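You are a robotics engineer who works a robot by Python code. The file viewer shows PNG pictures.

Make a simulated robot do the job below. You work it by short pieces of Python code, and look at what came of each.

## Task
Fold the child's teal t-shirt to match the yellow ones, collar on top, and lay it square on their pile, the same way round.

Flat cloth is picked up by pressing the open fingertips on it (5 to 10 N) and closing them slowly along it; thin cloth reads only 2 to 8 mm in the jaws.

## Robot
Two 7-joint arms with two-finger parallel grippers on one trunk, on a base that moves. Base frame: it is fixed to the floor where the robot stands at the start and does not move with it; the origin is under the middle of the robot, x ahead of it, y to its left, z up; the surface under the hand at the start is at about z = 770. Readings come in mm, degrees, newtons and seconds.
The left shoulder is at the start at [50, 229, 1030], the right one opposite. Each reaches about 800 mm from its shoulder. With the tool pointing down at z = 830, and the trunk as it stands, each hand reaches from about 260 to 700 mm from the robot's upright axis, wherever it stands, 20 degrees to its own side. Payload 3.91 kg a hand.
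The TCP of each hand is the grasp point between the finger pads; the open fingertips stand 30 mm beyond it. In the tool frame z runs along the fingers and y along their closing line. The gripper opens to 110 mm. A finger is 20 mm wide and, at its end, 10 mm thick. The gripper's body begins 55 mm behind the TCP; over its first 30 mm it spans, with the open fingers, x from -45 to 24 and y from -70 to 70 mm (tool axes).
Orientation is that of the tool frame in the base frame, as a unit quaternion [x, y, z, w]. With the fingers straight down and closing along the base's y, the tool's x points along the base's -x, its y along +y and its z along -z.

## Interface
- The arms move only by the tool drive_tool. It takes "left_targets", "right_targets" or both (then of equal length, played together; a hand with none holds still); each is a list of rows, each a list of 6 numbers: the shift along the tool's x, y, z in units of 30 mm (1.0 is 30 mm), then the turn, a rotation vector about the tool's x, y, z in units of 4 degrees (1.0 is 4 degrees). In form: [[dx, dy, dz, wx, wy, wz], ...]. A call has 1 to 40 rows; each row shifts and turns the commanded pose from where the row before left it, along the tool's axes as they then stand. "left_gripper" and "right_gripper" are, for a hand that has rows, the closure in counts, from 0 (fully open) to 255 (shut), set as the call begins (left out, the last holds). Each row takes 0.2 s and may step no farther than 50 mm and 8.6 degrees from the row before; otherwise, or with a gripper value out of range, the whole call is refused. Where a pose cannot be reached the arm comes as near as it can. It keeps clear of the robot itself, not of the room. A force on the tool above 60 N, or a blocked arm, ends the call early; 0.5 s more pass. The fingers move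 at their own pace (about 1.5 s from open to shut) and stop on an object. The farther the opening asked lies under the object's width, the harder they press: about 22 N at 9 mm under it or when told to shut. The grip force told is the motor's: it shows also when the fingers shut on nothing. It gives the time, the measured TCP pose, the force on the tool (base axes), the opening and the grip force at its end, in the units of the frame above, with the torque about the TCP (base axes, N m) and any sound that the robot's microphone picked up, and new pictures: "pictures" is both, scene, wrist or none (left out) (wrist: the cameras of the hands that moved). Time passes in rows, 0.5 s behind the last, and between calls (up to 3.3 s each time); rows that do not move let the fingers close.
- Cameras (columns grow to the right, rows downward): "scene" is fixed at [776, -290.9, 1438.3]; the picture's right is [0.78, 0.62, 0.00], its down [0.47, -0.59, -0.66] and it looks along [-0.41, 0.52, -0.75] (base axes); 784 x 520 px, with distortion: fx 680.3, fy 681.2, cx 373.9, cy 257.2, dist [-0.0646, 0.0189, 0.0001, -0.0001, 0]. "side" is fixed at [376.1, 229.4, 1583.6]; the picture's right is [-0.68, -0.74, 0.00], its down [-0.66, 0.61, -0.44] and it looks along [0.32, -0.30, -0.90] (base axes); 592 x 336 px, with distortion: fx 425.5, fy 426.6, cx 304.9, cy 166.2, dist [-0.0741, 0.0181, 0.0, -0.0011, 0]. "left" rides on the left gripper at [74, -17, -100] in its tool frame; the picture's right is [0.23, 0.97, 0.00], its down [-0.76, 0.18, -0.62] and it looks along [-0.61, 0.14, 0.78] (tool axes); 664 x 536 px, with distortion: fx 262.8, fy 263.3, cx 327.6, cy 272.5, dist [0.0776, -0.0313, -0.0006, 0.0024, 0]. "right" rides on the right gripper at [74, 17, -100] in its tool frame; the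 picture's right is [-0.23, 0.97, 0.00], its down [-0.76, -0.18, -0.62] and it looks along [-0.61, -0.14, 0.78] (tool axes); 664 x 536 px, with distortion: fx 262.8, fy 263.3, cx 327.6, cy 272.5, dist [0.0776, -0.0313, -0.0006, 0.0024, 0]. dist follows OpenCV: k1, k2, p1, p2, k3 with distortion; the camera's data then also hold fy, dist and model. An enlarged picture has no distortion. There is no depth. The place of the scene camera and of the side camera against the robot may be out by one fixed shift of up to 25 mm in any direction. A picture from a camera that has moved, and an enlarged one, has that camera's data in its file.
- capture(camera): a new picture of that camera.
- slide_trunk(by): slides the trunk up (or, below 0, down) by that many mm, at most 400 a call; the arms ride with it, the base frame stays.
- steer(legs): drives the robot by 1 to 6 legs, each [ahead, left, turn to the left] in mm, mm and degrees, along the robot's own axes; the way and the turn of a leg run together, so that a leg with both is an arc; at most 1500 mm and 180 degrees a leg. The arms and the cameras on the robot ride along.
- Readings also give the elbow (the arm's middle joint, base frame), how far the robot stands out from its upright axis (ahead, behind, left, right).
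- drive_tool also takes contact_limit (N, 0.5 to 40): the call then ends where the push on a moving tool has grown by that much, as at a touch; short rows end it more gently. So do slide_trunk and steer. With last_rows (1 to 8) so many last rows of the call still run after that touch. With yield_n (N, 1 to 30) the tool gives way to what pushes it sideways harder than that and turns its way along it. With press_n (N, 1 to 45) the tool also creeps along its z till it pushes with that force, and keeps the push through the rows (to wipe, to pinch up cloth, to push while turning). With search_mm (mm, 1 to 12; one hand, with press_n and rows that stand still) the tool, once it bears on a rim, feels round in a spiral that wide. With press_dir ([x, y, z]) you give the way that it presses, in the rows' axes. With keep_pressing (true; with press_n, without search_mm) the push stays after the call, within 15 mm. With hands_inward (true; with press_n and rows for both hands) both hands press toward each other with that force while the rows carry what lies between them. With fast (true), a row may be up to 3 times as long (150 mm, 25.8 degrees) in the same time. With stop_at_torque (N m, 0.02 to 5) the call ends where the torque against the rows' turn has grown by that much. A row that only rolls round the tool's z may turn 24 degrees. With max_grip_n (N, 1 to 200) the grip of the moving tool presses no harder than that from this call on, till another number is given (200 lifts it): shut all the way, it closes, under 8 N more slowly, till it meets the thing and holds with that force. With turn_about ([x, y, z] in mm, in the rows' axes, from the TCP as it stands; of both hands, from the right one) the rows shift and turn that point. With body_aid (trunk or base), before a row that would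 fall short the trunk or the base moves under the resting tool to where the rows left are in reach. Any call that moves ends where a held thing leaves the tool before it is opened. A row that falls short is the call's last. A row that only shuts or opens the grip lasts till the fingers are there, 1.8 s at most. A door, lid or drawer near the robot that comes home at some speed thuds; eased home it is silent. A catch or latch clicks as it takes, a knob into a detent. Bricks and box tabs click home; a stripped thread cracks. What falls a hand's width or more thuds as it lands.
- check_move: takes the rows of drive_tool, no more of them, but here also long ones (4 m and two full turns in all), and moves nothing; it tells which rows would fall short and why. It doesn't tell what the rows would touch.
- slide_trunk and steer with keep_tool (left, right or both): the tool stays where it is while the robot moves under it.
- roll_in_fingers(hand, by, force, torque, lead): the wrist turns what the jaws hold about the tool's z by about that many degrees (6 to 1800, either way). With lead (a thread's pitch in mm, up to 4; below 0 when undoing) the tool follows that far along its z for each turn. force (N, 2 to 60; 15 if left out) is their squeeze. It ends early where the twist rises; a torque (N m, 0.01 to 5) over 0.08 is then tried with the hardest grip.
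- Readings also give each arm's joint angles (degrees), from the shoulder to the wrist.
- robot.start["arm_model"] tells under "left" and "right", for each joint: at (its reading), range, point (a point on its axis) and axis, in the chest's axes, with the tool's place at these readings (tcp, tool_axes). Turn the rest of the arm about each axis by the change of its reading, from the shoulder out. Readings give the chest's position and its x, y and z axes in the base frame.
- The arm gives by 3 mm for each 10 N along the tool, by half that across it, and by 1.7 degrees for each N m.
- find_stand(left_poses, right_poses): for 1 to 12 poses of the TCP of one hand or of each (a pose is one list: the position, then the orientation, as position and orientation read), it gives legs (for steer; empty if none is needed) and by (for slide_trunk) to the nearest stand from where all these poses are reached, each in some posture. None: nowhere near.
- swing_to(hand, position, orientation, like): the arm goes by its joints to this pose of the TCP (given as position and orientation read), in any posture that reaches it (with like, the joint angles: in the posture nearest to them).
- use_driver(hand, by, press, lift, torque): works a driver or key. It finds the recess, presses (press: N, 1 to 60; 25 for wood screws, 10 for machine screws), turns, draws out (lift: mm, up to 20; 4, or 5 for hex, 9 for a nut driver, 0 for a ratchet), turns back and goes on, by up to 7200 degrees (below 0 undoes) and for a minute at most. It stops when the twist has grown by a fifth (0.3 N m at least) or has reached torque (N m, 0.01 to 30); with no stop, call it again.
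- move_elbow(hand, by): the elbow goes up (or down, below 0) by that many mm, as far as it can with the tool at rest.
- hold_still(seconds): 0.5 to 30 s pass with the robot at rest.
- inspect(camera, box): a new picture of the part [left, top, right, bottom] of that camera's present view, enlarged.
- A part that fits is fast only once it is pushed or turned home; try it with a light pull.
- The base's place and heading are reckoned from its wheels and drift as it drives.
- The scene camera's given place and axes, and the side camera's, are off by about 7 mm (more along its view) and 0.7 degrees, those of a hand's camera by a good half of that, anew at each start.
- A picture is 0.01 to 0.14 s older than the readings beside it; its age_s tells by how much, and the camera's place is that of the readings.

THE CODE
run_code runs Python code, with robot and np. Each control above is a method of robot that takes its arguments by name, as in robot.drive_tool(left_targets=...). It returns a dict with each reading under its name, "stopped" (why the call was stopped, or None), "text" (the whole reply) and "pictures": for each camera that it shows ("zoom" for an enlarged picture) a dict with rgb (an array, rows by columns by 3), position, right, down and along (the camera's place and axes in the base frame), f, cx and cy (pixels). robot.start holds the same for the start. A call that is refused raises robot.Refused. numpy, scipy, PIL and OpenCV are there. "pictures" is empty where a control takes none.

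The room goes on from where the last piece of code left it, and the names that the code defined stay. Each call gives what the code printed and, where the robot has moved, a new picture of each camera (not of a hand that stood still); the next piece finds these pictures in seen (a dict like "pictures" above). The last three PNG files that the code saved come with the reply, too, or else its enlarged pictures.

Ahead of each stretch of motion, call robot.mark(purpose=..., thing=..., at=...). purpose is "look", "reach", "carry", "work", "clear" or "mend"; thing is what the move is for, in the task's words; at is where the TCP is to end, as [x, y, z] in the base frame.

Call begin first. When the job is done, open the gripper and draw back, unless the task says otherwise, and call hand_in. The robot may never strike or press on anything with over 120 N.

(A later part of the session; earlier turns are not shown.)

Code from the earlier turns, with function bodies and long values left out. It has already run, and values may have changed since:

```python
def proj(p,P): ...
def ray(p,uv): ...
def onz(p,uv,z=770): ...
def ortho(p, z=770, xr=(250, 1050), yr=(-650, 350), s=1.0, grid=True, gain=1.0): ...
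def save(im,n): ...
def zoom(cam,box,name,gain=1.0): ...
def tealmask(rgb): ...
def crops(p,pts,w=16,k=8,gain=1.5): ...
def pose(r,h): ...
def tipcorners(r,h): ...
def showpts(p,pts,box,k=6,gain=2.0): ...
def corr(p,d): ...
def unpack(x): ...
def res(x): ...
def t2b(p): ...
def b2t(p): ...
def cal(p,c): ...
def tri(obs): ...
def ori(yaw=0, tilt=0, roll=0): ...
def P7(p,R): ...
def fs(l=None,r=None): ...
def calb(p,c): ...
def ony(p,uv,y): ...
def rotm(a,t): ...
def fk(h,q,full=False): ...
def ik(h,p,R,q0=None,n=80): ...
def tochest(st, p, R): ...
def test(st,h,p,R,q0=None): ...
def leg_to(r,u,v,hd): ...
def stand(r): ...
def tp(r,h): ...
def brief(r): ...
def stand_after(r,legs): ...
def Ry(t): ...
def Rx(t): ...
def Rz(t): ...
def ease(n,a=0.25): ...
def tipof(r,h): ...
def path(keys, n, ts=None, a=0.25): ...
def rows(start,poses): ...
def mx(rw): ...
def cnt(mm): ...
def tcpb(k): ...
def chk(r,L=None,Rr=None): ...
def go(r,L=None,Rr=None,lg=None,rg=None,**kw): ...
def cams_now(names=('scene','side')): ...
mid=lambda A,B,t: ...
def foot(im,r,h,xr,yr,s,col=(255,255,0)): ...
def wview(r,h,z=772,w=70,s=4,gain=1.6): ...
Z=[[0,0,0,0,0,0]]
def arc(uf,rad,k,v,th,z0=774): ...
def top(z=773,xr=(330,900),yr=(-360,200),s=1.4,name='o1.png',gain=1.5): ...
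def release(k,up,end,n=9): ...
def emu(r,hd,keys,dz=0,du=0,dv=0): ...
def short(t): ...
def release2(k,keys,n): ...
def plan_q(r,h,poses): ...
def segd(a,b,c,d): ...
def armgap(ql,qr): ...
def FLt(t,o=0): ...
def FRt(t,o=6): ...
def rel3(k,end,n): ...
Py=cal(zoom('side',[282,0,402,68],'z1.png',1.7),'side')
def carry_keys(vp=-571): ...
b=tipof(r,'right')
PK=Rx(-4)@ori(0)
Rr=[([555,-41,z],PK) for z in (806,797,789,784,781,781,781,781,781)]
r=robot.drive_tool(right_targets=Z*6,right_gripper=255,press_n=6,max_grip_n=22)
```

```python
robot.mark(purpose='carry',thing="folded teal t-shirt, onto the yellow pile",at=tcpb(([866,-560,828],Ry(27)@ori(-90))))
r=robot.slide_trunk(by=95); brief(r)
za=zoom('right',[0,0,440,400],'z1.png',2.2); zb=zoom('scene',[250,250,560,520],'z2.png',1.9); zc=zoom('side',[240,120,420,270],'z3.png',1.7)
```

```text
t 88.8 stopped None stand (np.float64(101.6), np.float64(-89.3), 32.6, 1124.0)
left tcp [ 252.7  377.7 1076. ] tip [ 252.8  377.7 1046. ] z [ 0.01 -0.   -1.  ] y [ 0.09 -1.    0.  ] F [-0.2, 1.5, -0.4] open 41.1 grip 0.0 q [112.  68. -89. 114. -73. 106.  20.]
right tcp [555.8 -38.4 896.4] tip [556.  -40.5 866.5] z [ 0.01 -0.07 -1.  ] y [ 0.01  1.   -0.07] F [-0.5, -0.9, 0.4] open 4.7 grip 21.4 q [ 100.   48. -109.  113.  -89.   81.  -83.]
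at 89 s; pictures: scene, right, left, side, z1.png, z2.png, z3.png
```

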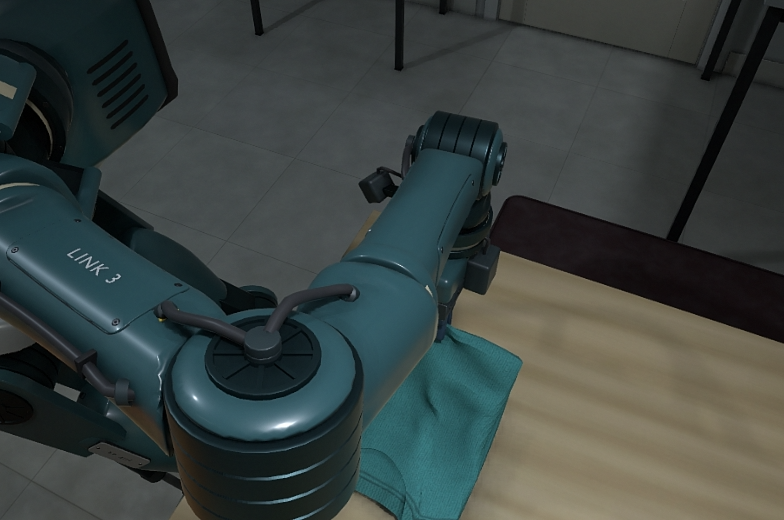

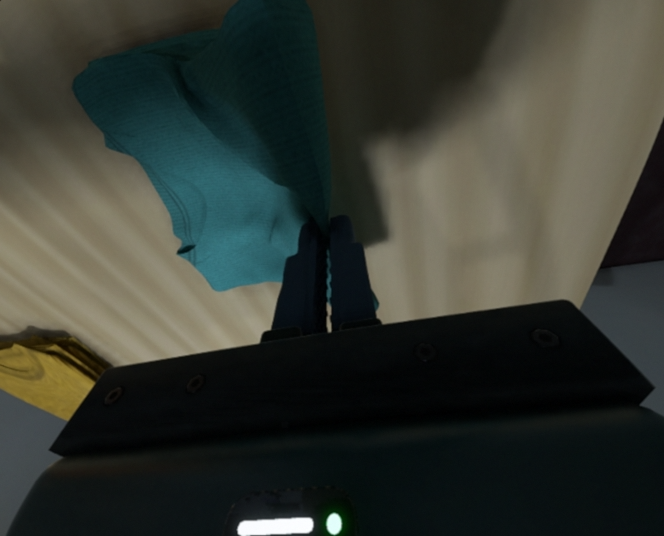

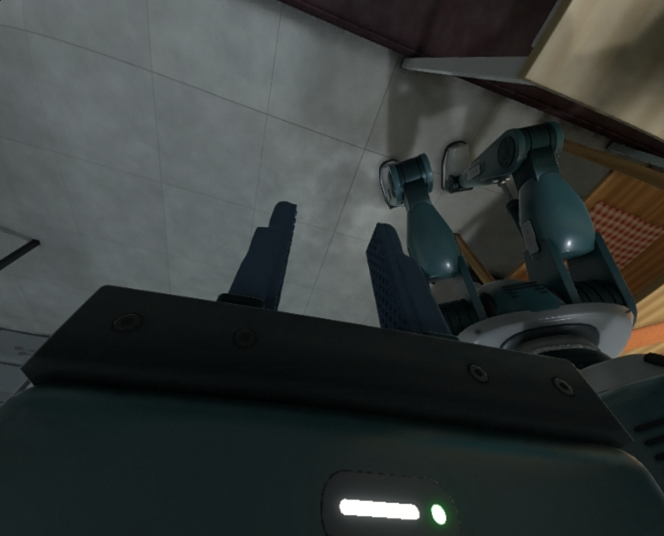

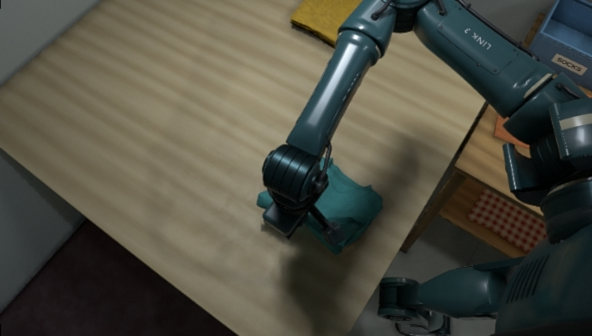

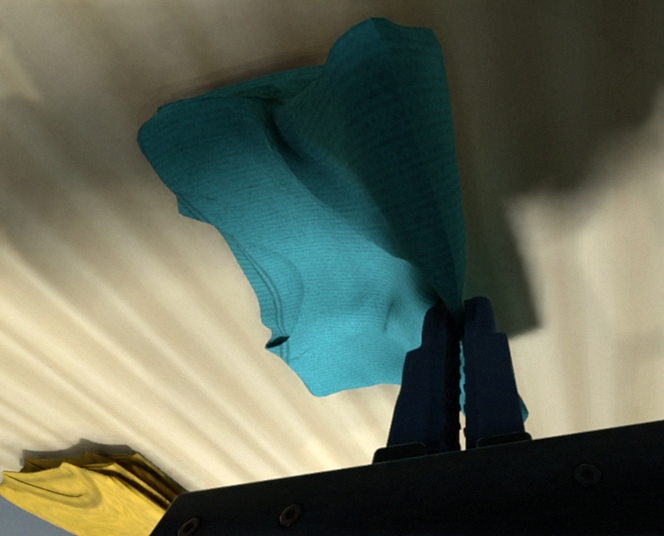

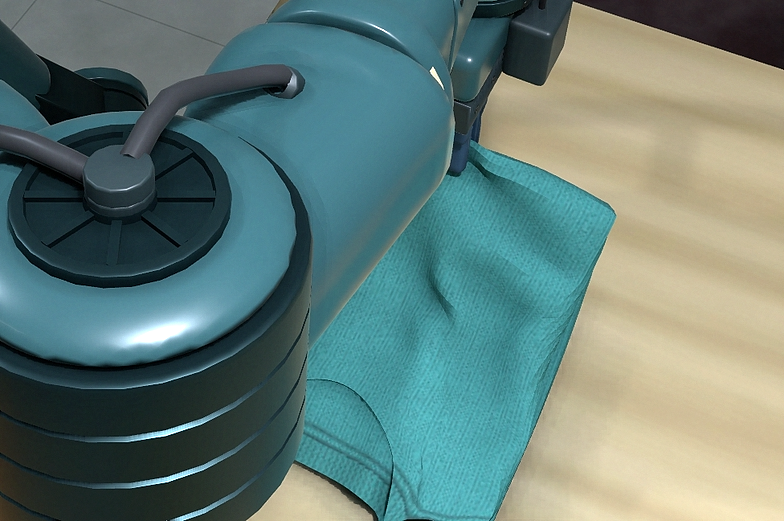

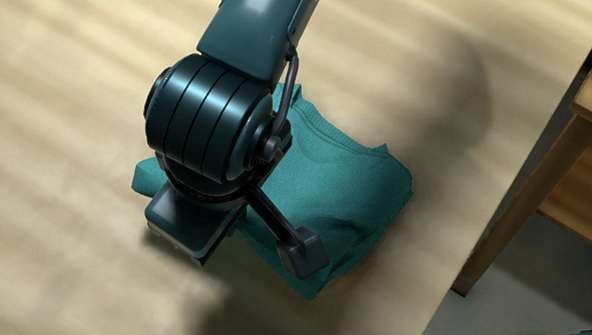

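```python
b=tipof(r,'right'); Q=ori(-90)
Rk=[b,([556,-62,930],PK),([556,-125,990],PK),([559,-225,1027],Rx(-4)@ori(-3)),([585,-420,1032],ori(-50)),([622,-558,1024],Ry(-3)@Q)]
Rr=path(Rk,30,a=.25)
t=chk(r,None,Rr); print(mx(rows(b,Rr)),short(t))
if t.startswith('every'):
    r=go(r,None,Rr)
    za=zoom('right',[100,0,560,400],'z1.png',2.0); zc=zoom('side',[270,0,520,150],'z3.png',1.6)
```

```text
(np.float64(27.7), np.float64(7.5)) every row is in reach
t 95.7 stopped None stand (np.float64(101.6), np.float64(-89.3), 32.6, 1122.9)
left tcp [ 252.8  377.5 1076.5] tip [ 253.   377.5 1046.5] z [ 0.01 -0.   -1.  ] y [ 0.09 -1.    0.  ] F [-0.1, 0.2, 0.0] open 41.1 grip 0.0 q [112.  68. -89. 113. -73. 106.  20.]
right tcp [ 626.7 -557.5 1055.1] tip [ 625.  -557.6 1025.1] z [-0.06 -0.   -1.  ] y [ 1.    0.01 -0.06] F [-0.1, 0.1, -0.7] open 4.5 grip 22.1 q [ 57. 116. -54.  80. -78. 101. -89.]
at 97 s; pictures: scene, right, side, z1.png, z3.png
```

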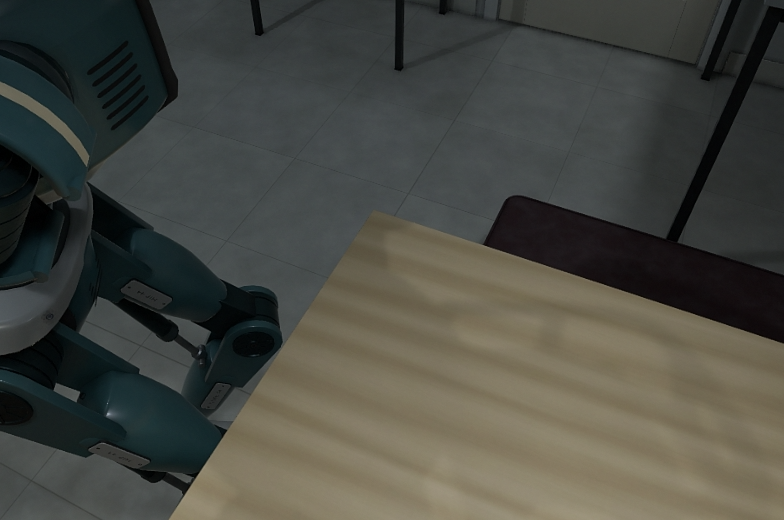

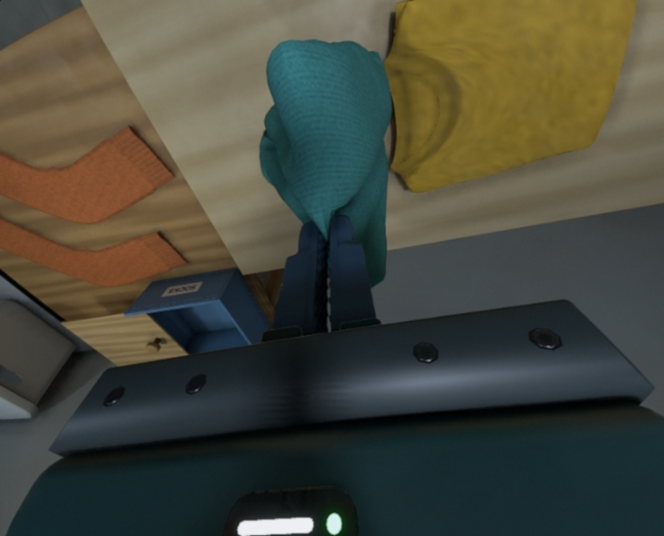

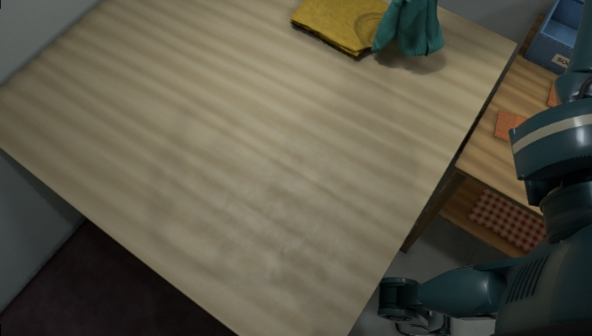

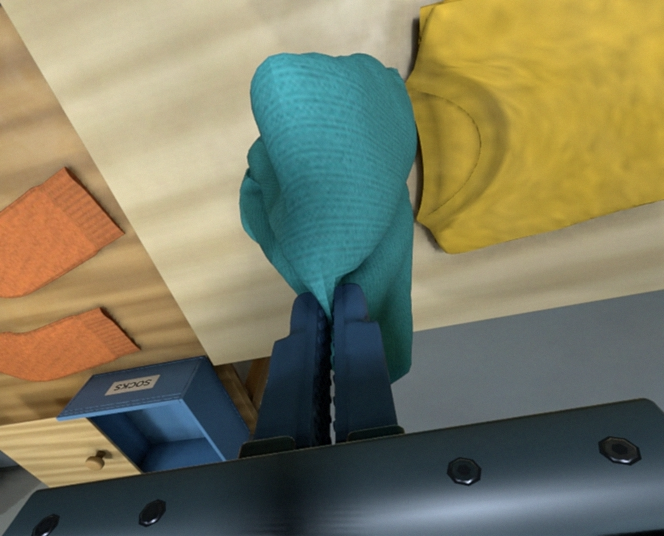

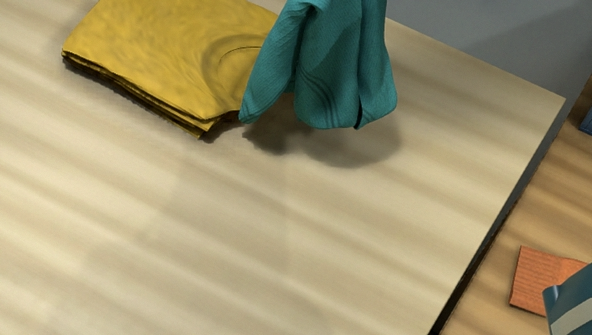

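```python
zc=cal(zoom('side',[350,0,470,66],'z3.png',2.6),'side'); za=cal(zoom('right',[220,20,440,300],'z1.png',2.4),'right')
Wr=cal(robot.capture(camera='right')['pictures']['right'],'right')
save(ortho(Wr,807,(560,940),(-720,-420),2.5,gain=1.8),'z2.png')
print(Wr['position'])
```

```text
[ 649.21330169 -485.50273622 1150.13844367]
at 98 s; pictures: z3.png, z1.png, z2.png
```

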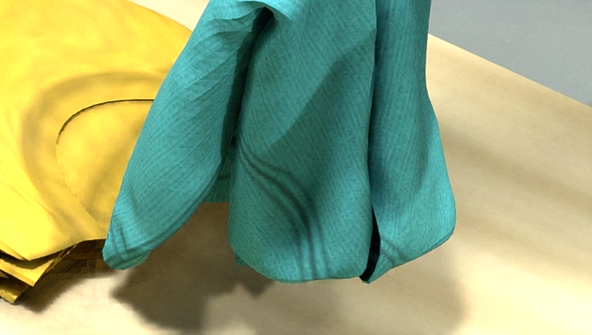

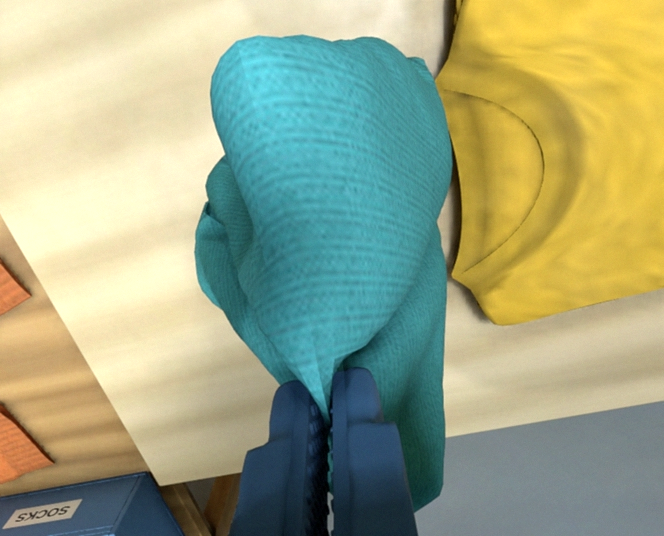

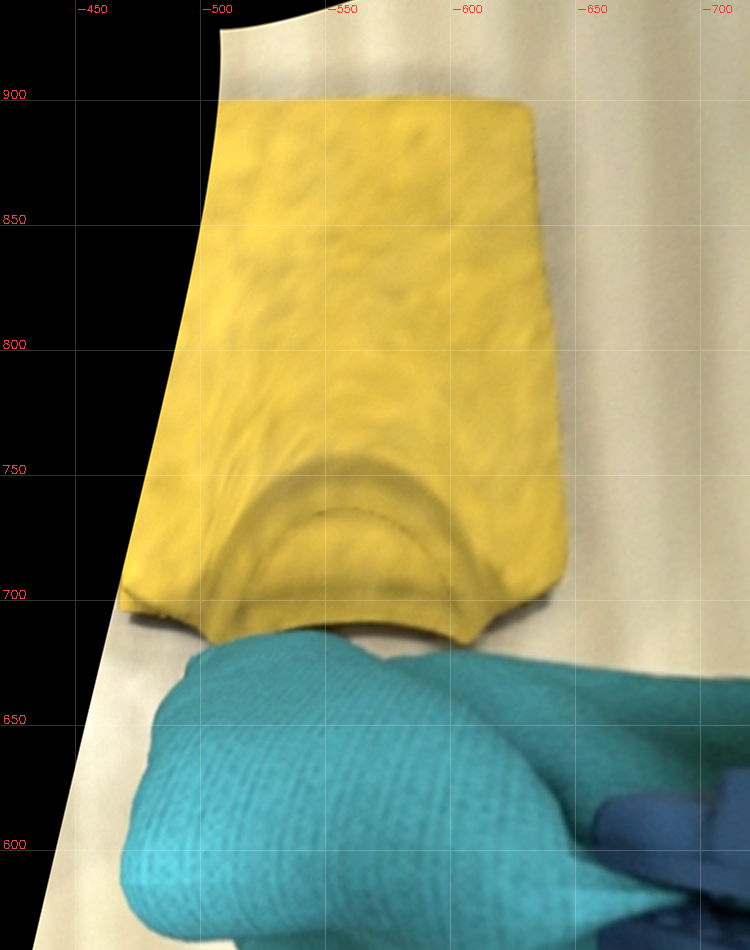

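```python
b=tipof(r,'right'); Q=ori(-89)
Rk=[b,([645,-558,992],Ry(-4)@Q),([705,-558,977],Ry(-4)@Q),([770,-557,950],Ry(2)@Q),([822,-556.5,908],Ry(12)@Q)]
Rr=path(Rk,16,a=.25)
ext=[([862,-556,860],Ry(22)@Q),([878,-556,830],Ry(27)@Q)]
t=chk(r,None,Rr+ext); print(mx(rows(b,Rr)),short(t))
for p,R in Rk+ext: print(ik('right',*tochest(stand(r),np.array(p)-30*R[:,2],R),r['right_joint angles']))
```

```text
(np.float64(21.1), np.float64(3.0)) every row is in reach
(array([ 57.15116143, 116.05804586, -53.99891872,  80.1145275 ,
       -77.40707757, 101.19452486, -88.52446276]), np.float64(0.0361638598781266))
(array([ 56.35610812, 111.78457508, -57.06925598,  76.45259858,
       -78.6441713 ,  97.90229607, -89.82789937]), np.float64(0.07116465884278236))
(array([ 51.1544753 ,  97.01840083, -43.4529151 ,  59.33064303,
       -90.46538112, 103.01849081, -94.30443301]), np.float64(0.0658276354946594))
(array([  59.4627571 ,   82.66143511,  -36.85201612,   43.50408742,
       -109.10665572,  100.65330598, -101.42304736]), np.float64(0.26596278346120744))
(array([  62.32138505,   79.47987081,  -47.53222519,   36.81407499,
       -102.50782203,   83.345808  , -103.60466206]), np.float64(0.0842035023419232))
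(array([  60.92491504,   77.5344436 ,  -61.06023087,   32.49581629,
        -87.89384792,   63.81986777, -106.39126287]), np.float64(0.17610352468133672))
(array([  59.45909005,   75.40618482,  -69.02553772,   29.00866375,
        -77.21670416,   53.47863424, -110.14551813]), np.float64(0.12963047666996763))
at 98 s; pictures: scene, side
```

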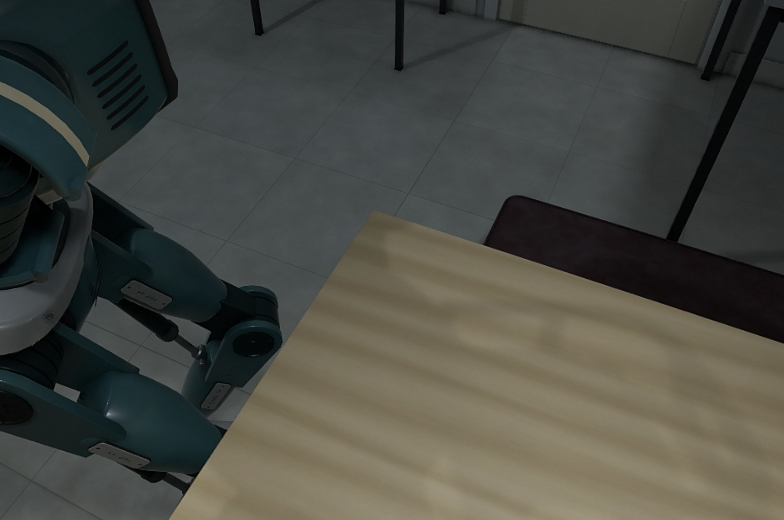

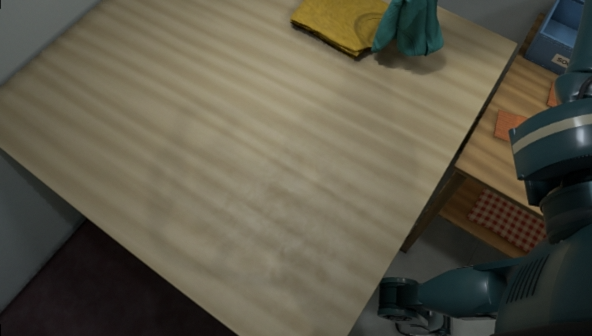

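```python
pin=np.array([625-8,-557.6-7,1025.])   # pinch in the side camera's frame (odometry offset removed)
for n,uv in [('hem corner',(120,268)),('flap low',(250,272)),('shoulder',(367,283)),('front',(452,240))]:
    print(n,[(onz(zc,[uv],z)[0].round().tolist(),round(np.linalg.norm(onz(zc,[uv],z)[0]-pin))) for z in (800,820,840,860)])
print(onz(za,[[428,62],[440,130],[442,490]],820).round(),onz(za,[[428,62],[440,130],[442,490]],950).round())
```

```text
hem corner [([654.0, -504.0, 800.0], 236), ([648.0, -487.0, 820.0], 221), ([641.0, -471.0, 840.0], 209), ([635.0, -454.0, 860.0], 200)]
flap low [([600.0, -538.0, 800.0], 227), ([595.0, -520.0, 820.0], 211), ([590.0, -502.0, 840.0], 197), ([585.0, -485.0, 860.0], 186)]
shoulder [([549.0, -564.0, 800.0], 235), ([545.0, -545.0, 820.0], 218), ([542.0, -527.0, 840.0], 203), ([538.0, -509.0, 860.0], 191)]
front [([527.0, -611.0, 800.0], 247), ([523.0, -592.0, 820.0], 227), ([520.0, -573.0, 840.0], 209), ([517.0, -553.0, 860.0], 193)]
[[ 679. -497.  820.]
 [ 682. -526.  820.]
 [ 661. -773.  820.]] [[ 667. -493.  950.]
 [ 669. -510.  950.]
 [ 656. -660.  950.]]
at 98 s; pictures: none, as the robot has not moved
```

```python
def sh(p,d):
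    q=dict(p); q['position']=p['position']+np.array(d); return q
zco=sh(zc,[13,8,0])
print('pile check',tri([(sh(Py,[13,8,0]),(538,102)),(za,(455,276))]),tri([(sh(Py,[13,8,0]),(360,252)),(Wr,(400,2))]))
print('shoulder',tri([(zco,(367,283)),(za,(206,205))]))
print('front',tri([(zco,(452,240)),(za,(197,262))]))
print('hem corner',tri([(zco,(110,262)),(za,(424,60))]))
zw=cal(zoom('side',[330,0,480,30],'z2.png',2.4),'side'); zb=zoom('right',[245,90,325,230],'z1.png',3)
```

```text
pile check (array([ 684.20682166, -611.10043012,  799.39752886]), [array([-3.6, -0.6]), array([-2.7,  1.6])]) (array([ 701.26401891, -467.10724549,  810.21145021]), [array([3.6, 1.4]), array([ 2.1, -1.5])])
shoulder (array([ 554.12158826, -530.24328343,  830.4979501 ]), [array([ 7. , -1.3]), array([ 3.7, -4.7])])
front (array([ 535.60741768, -559.23737253,  842.14986617]), [array([-7.8,  2.1]), array([-3.7,  5. ])])
hem corner (array([ 676.1503063 , -497.65183869,  797.93310335]), [array([-5.1, -1.5]), array([-4.7,  3.2])])
at 98 s; pictures: z2.png, z1.png
```

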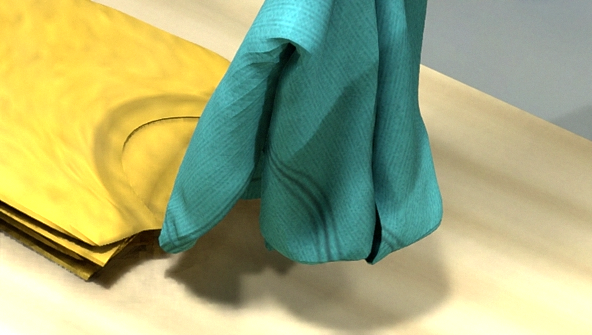

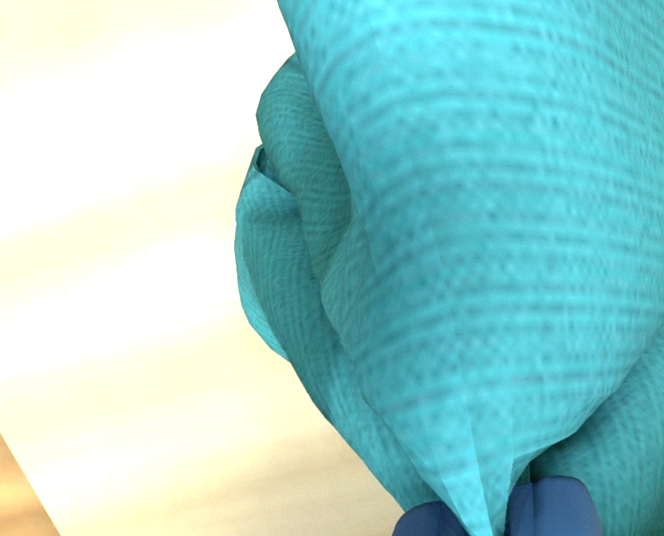

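```python
b=tipof(r,'right'); Q=ori(-89)
Rk=[b,([520,-559,1022],Ry(-5)@Q),([500,-559,1000],Ry(-8)@Q),([530,-559,968],Ry(-12)@Q),([590,-558.5,915],Ry(-14)@Q),([655,-558,848],Ry(-12)@Q)]
Rr=path(Rk,26,a=.2)
t=chk(r,None,Rr); print(mx(rows(b,Rr)),short(t))
if t.startswith('every'):
    r=go(r,None,Rr)
    zc=zoom('side',[330,0,520,130],'z3.png',1.9); za=zoom('right',[0,0,440,400],'z1.png',2.0)
```

```text
(np.float64(20.0), np.float64(1.7)) every row is in reach
t 103.8 stopped None stand (np.float64(101.6), np.float64(-89.3), 32.6, 1124.8)
left tcp [ 252.8  377.4 1076.5] tip [ 253.   377.4 1046.5] z [ 0.01 -0.   -1.  ] y [ 0.09 -1.    0.  ] F [-0.6, 0.5, -0.2] open 41.1 grip 0.1 q [112.  68. -89. 113. -73. 106.  20.]
right tcp [ 661.3 -558.1  877.3] tip [ 655. -558.  848.] z [-0.21  0.   -0.98] y [ 0.98  0.02 -0.21] F [0.9, 0.7, -0.6] open 4.4 grip 21.8 q [ 59. 100. -80.  66. -77.  86. -93.]
at 104 s; pictures: scene, right, side, z3.png, z1.png
```

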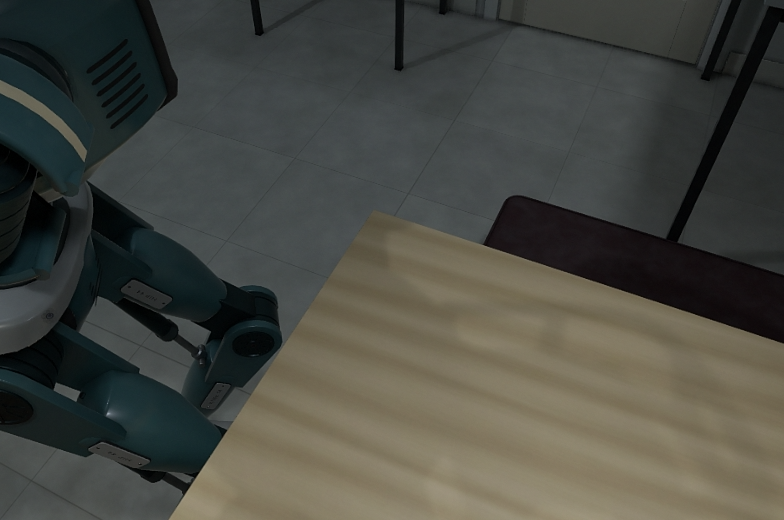

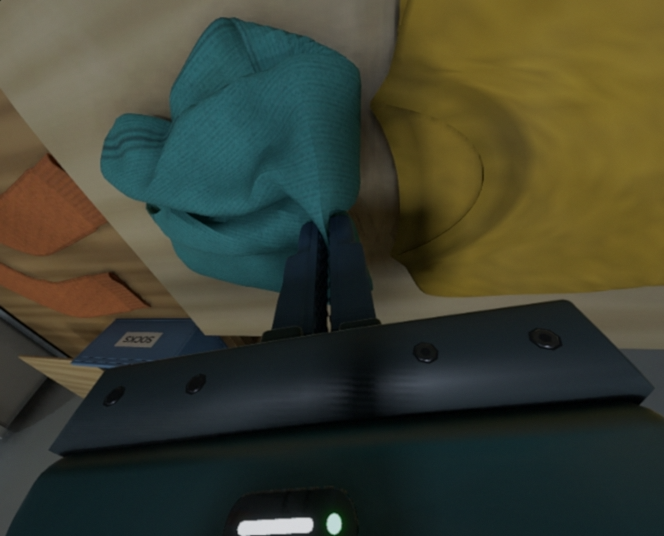

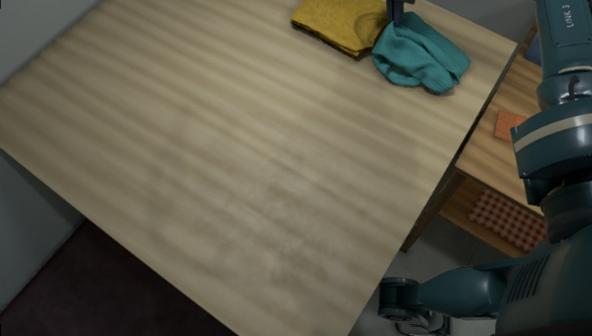

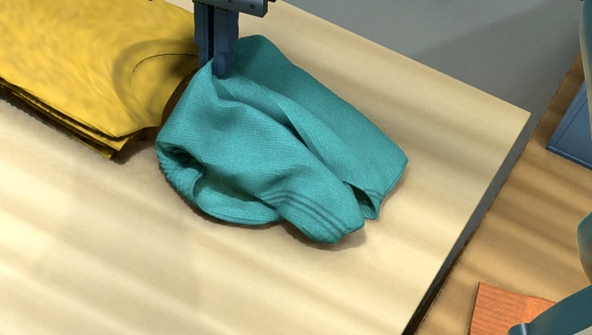

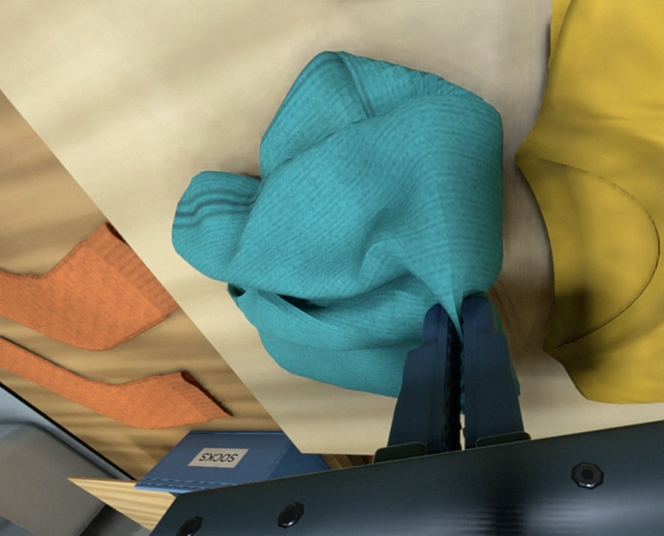

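```python
zc=cal(zoom('side',[368,8,476,100],'z3.png',2.0),'side'); za=cal(zoom('right',[90,10,380,300],'z1.png',2.2),'right')
save(np.hstack([ortho(sh(zc,[13,8,0]),795,(420,720),(-700,-420),2.6,gain=2.0),ortho(za,795,(420,720),(-700,-420),2.6,gain=2.2)]),'z2.png')
```

```text
at 104 s; pictures: z3.png, z1.png, z2.png
```

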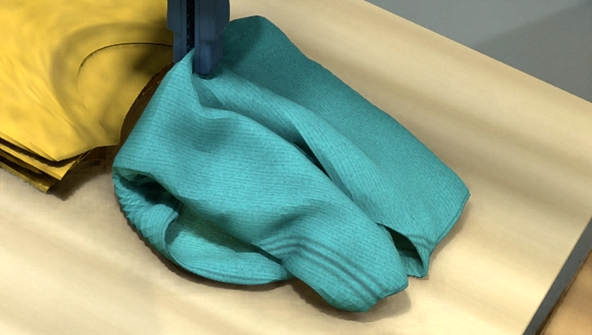

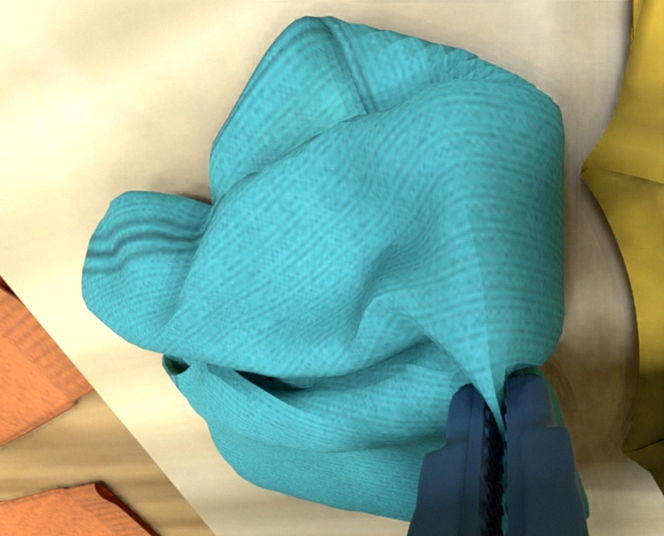

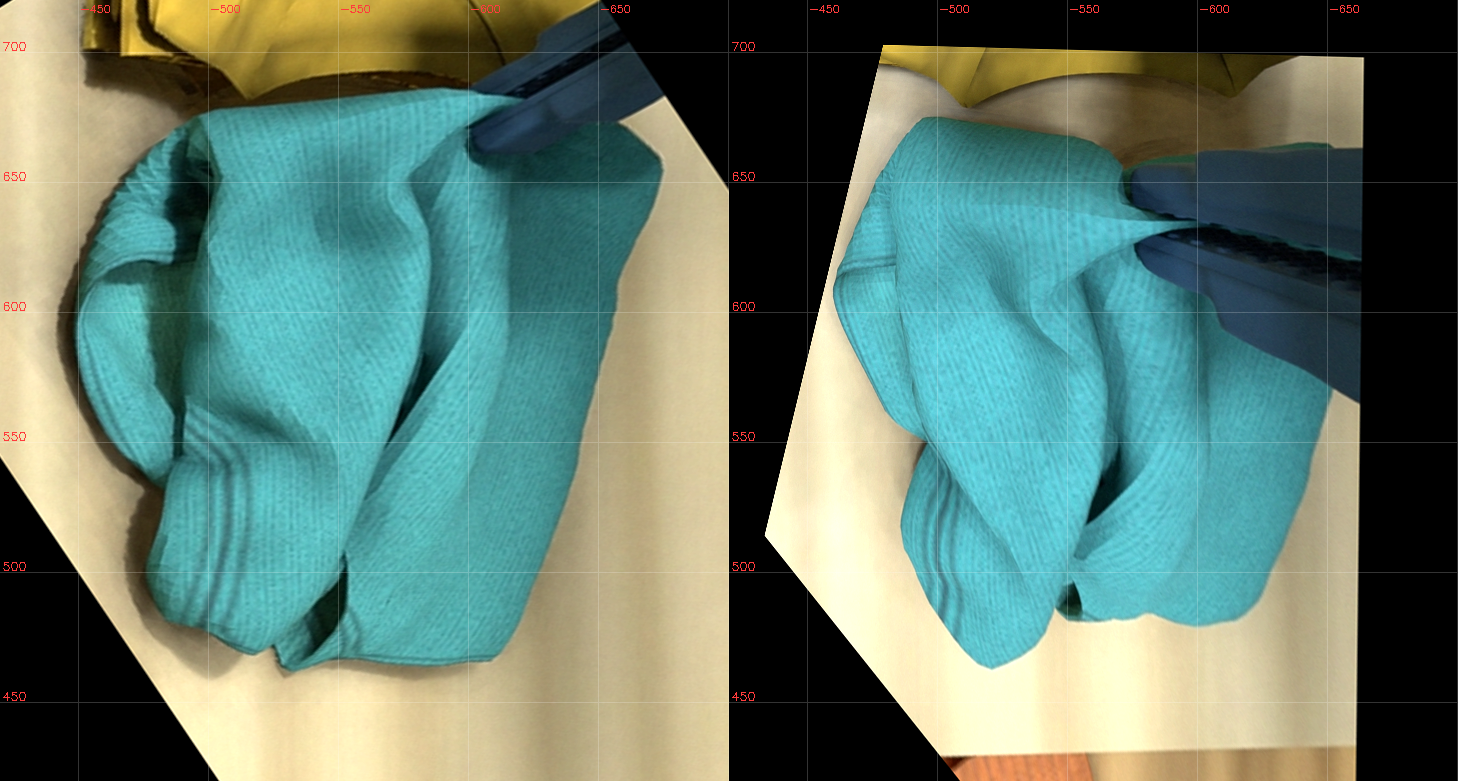

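```python
b=tipof(r,'right'); Q=ori(-89)
robot.mark(purpose='mend',thing="teal t-shirt: set it down and slide it back to where both hands reach",at=tcpb(([570,-70,776],Q)))
Rr=path([b,([660,-558,795],Ry(-8)@Q)],5,a=.35)
r=go(r,None,Rr)
b=tipof(r,'right')
Rr=[(b[0]+[0,0,4],b[1]),(b[0]+[0,0,14],b[1])]+path([(b[0]+[0,0,14],b[1]),([650,-555,850],Ry(-4)@Q),([600,-530,862],Q),([572,-517,845],Q)],10,a=.3)
print(short(chk(r,None,Rr)))
r=go(r,None,Rr,rg=100)
zc=cal(zoom('side',[368,8,476,100],'z3.png',2.0),'side')
save(wview(r,'right',795,w=140,s=2.6,gain=2.2),'o2.png')
```

```text
t 105.3 stopped None stand (np.float64(101.6), np.float64(-89.3), 32.6, 1124.8)
left tcp [ 252.7  377.5 1076.5] tip [ 252.9  377.5 1046.5] z [ 0.01 -0.   -1.  ] y [ 0.09 -1.    0.  ] F [0.0, -0.6, -0.6] open 41.1 grip 0.1 q [112.  68. -89. 113. -73. 106.  20.]
right tcp [ 664.4 -559.4  824.6] tip [ 660.4 -559.4  794.9] z [-0.13 -0.   -0.99] y [ 0.99  0.02 -0.13] F [0.2, 0.6, 0.3] open 4.4 grip 21.7 q [ 56.  98. -87.  66. -72.  72. -94.]
every row is in reach
t 108.0 stopped None stand (np.float64(101.6), np.float64(-89.3), 32.6, 1121.4)
left tcp [ 252.8  377.4 1076.5] tip [ 253.   377.4 1046.5] z [ 0.01 -0.   -1.  ] y [ 0.09 -1.    0.  ] F [0.5, -0.7, 0.2] open 41.1 grip 0.1 q [112.  68. -89. 113. -73. 106.  20.]
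right tcp [ 572.9 -515.1  874.4] tip [ 573.  -515.1  844.4] z [ 0. -0. -1.] y [1.   0.01 0.  ] F [0.2, 0.1, 0.6] open 100.3 grip 0.0 q [ 60. 123. -89. 104. -80.  63. -78.]
at 108 s; pictures: scene, right, side, z3.png, o2.png
```

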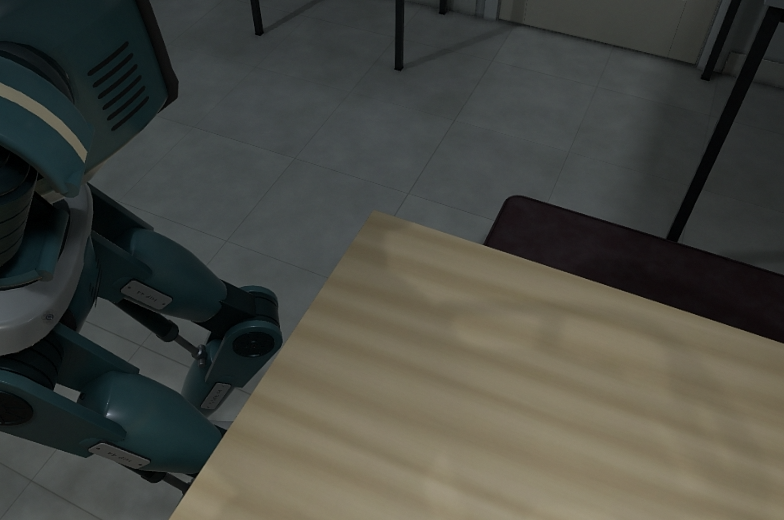

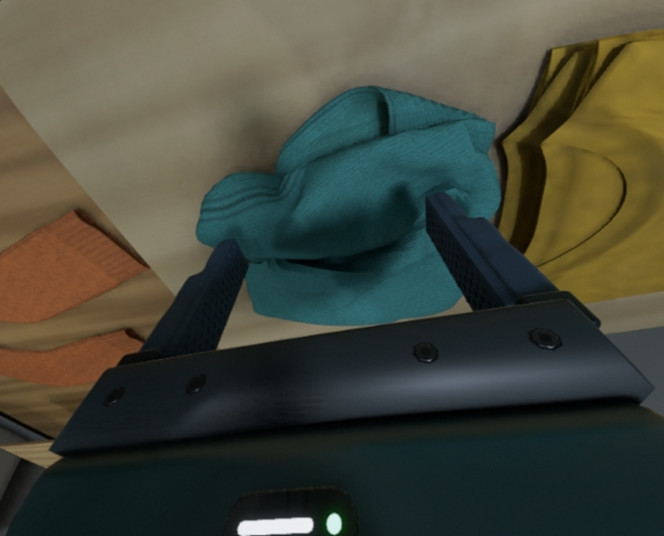

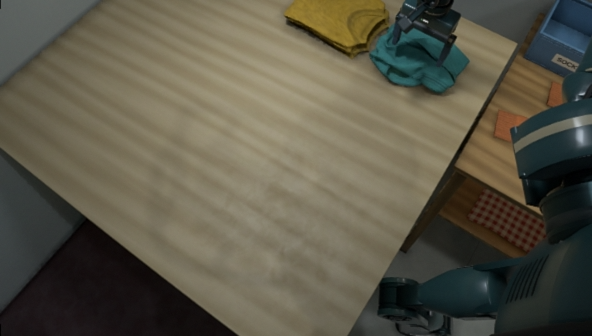

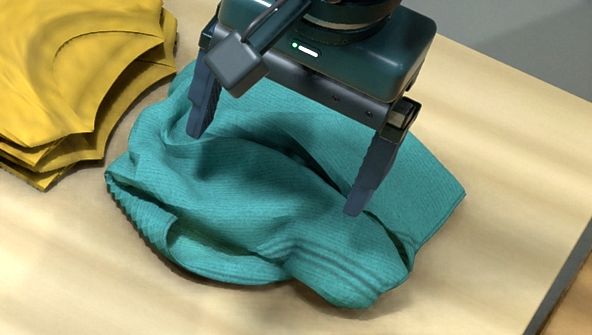

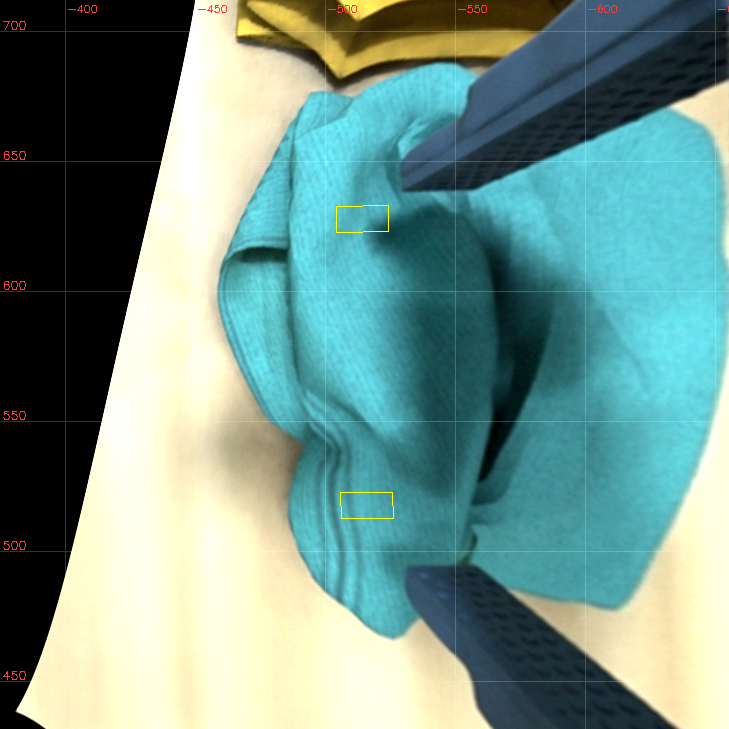

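```python
b=tipof(r,'right')
Rr=[([573,-517,z],Q) for z in (835,820,805,794,788,788,788,788)]
r=go(r,None,Rr,press_n=6); print(r['right_mean force'])
b=tipof(r,'right')
Rr=path([b,([566,-470,b[0][2]],Q),([566,-75,b[0][2]],Q)],20,a=.2)
t=chk(r,None,Rr); print(short(t),mx(rows(b,Rr)))
if t.startswith('every') and r['right_mean force'][2]>3:
    r=go(r,None,Rr,press_n=6)
    c=top(z=790,xr=(380,750),yr=(-360,100),s=1.7)
```

```text
t 110.0 stopped None stand (np.float64(101.6), np.float64(-89.3), 32.6, 1121.4)
left tcp [ 252.7  377.5 1076.4] tip [ 252.9  377.5 1046.4] z [ 0.01 -0.   -1.  ] y [ 0.09 -1.    0.  ] F [-0.6, -0.3, 0.0] open 41.1 grip 0.0 q [112.  68. -89. 113. -73. 106.  20.]
right tcp [ 571.4 -517.7  816.8] tip [ 571.4 -517.7  786.8] z [ 0.  0. -1.] y [1.   0.01 0.  ] F [0.0, 0.3, 1.6] open 100.3 grip 0.1 q [ 59. 117. -98. 101. -81.  53. -78.]
[0.22, 0.52, 1.1]
every row is in reach (np.float64(27.8), np.float64(0.1))
at 110 s; pictures: scene, right, side
```

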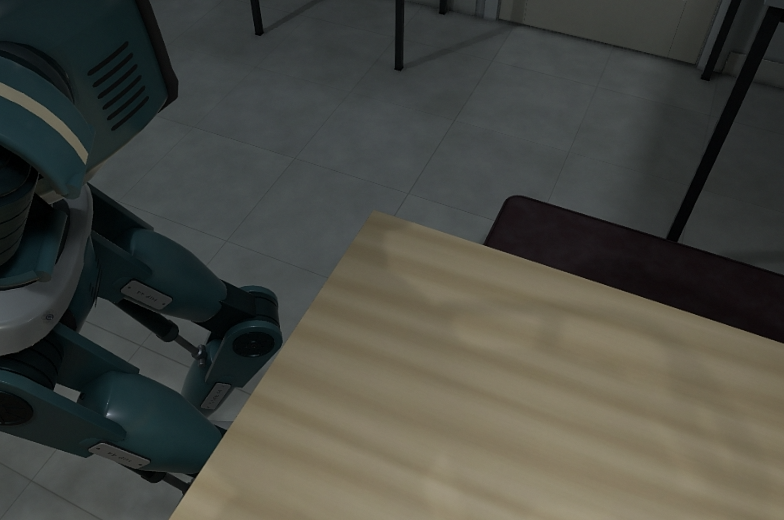

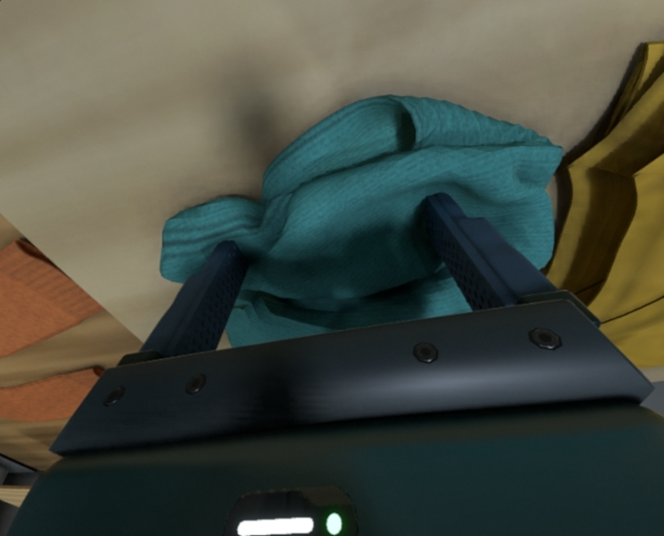

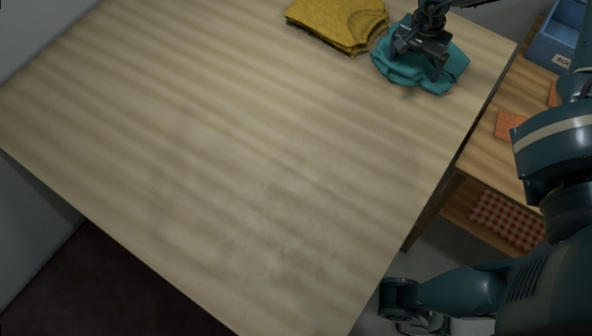

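```python
b=tipof(r,'right'); z=b[0][2]-6
Rr=[([571.4,-517.7,z+3],Q)]+[([571.4,-517.7,z],Q)]*4+path([([571.4,-517.7,z],Q),([566,-470,z],Q),([566,-75,z],Q)],20,a=.2)
r=go(r,None,Rr,press_n=6)
c=top(z=790,xr=(380,750),yr=(-360,100),s=1.7)
```

```text
t 115.4 stopped None stand (np.float64(101.6), np.float64(-89.3), 32.6, 1121.4)
left tcp [ 254.3  376.5 1075.9] tip [ 254.6  376.5 1045.9] z [ 0.01 -0.   -1.  ] y [ 0.09 -1.    0.  ] F [-0.6, 0.2, -0.3] open 41.1 grip 0.1 q [112.  68. -89. 113. -73. 106.  20.]
right tcp [564.  -75.7 810.8] tip [563.8 -75.9 780.8] z [-0.01 -0.01 -1.  ] y [ 1.    0.03 -0.01] F [-0.2, -2.7, 5.3] open 100.3 grip 0.0 q [  60.   57.  -78.  113. -109.   85.   -3.]
at 116 s; pictures: scene, right, side, o1.png
```

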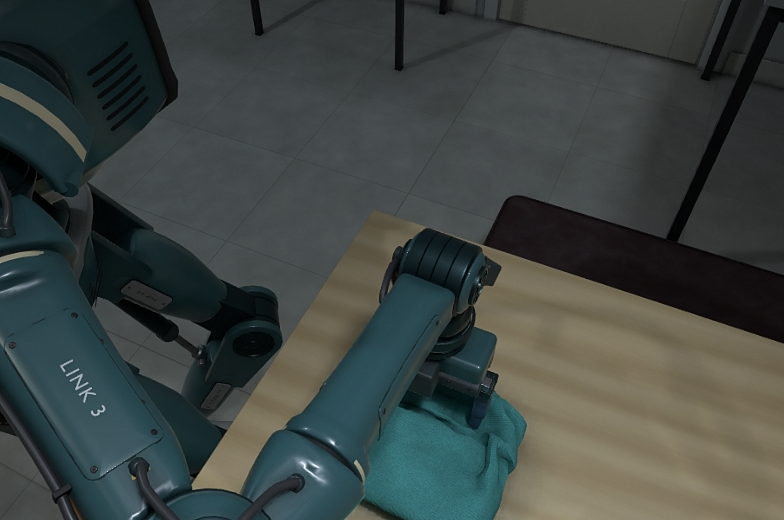

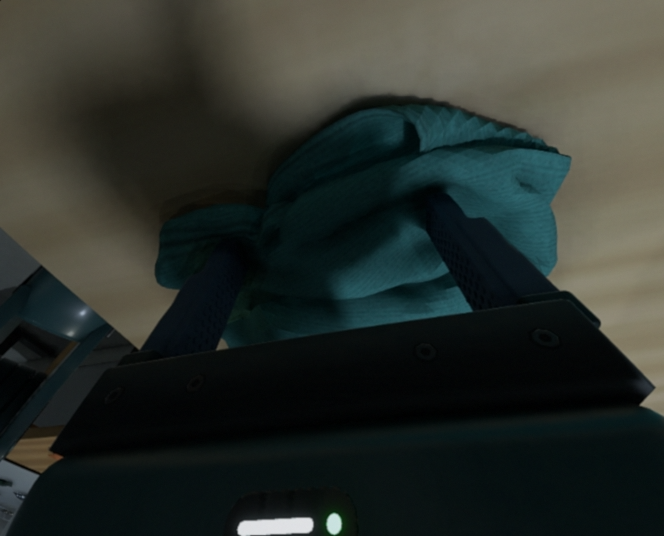

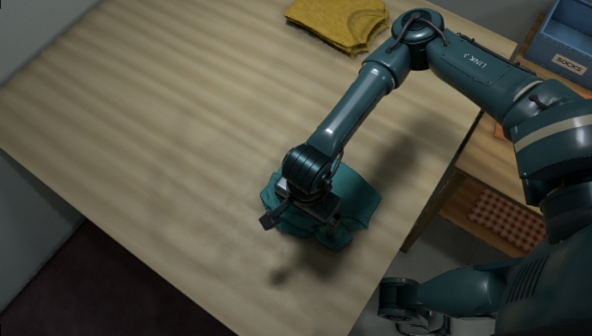

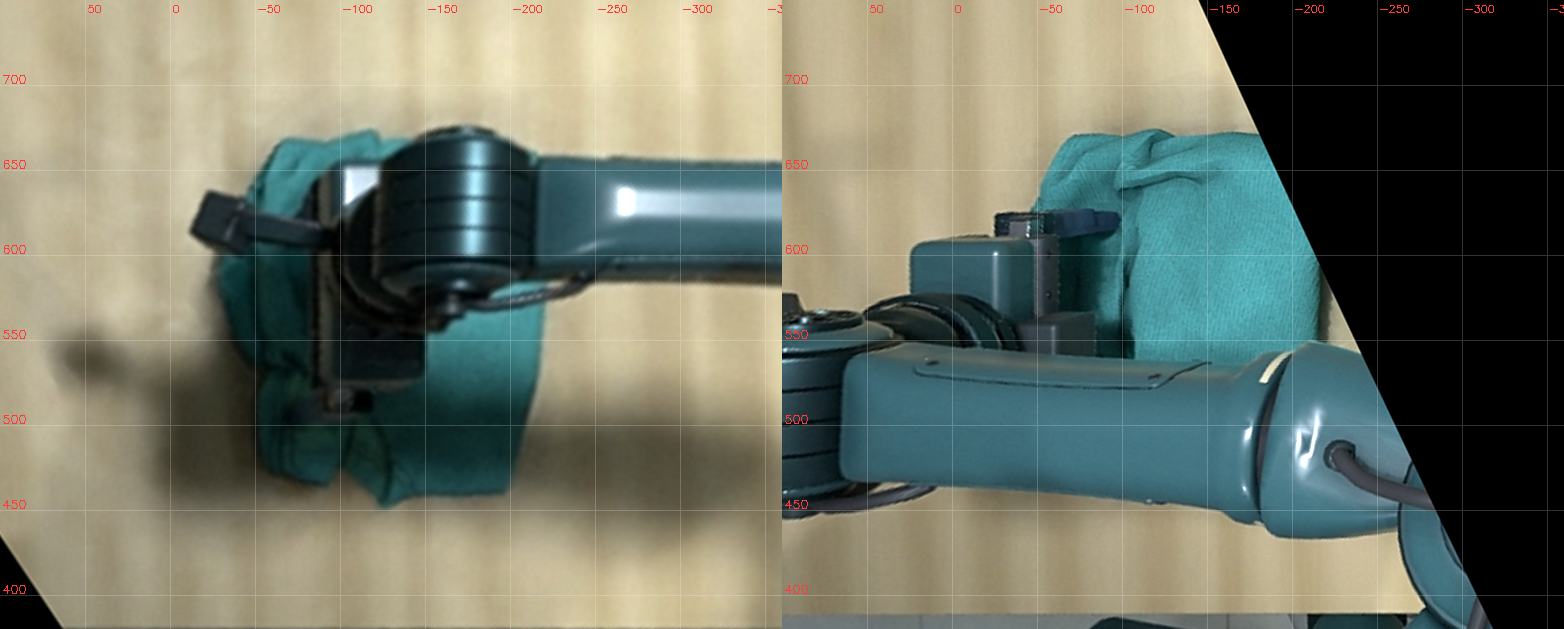

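```python
b=tipof(r,'right')
robot.mark(purpose='mend',thing="teal t-shirt: face it with both hands to shake it out",at=tcpb(([490,-180,800],Q)))
Rr=path([b,([560,-76,880],Q)],5,a=.35)
r=go(r,None,Rr,rg=36)
lg=leg_to(r,99,-87,-4); print(lg)
r=robot.steer(legs=[lg]); brief(r)
A=cal(zoom('scene',[270,340,550,520],'z1.png',2.0),'scene'); B=cal(zoom('side',[250,150,400,260],'z2.png',1.9),'side')
save(np.hstack([ortho(A,790,(420,700),(-260,10),2.8,gain=2.1),ortho(B,790,(420,700),(-260,10),2.8,gain=2.0)]),'z3.png')
```

```text
t 117.0 stopped None stand (np.float64(101.6), np.float64(-89.3), 32.6, 1121.3)
left tcp [ 254.5  376.6 1075.9] tip [ 254.7  376.6 1045.9] z [ 0.01 -0.   -1.  ] y [ 0.09 -1.    0.  ] F [-0.3, -0.8, -0.3] open 41.1 grip 0.0 q [112.  68. -89. 113. -73. 106.  20.]
right tcp [560.4 -78.1 907.2] tip [560.4 -78.  877.2] z [ 0.  0. -1.] y [1.   0.02 0.  ] F [-0.4, 0.1, 0.0] open 35.7 grip 0.0 q [ 69.  58. -70. 119. -98.  96.   0.]
[-1.9788412109285285, 2.967311562388134, -36.6]
t 119.3 stopped None stand (np.float64(100.9), np.float64(-84.7), -4.9, 1122.6)
left tcp [ 506.3  187.4 1076.3] tip [ 506.5  187.4 1046.3] z [ 0.  0. -1.] y [-0.54 -0.84 -0.  ] F [-0.2, -0.6, -0.5] open 41.1 grip 0.1 q [112.  68. -89. 113. -73. 106.  20.]
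right tcp [ 468.8 -359.5  907. ] tip [ 468.8 -359.4  877. ] z [ 0.  0. -1.] y [ 0.8 -0.6  0. ] F [0.6, 0.5, 0.8] open 35.7 grip 0.0 q [ 69.  58. -70. 119. -99.  96.   0.]
at 119 s; pictures: scene, right, left, side, z1.png, z2.png, z3.png
```

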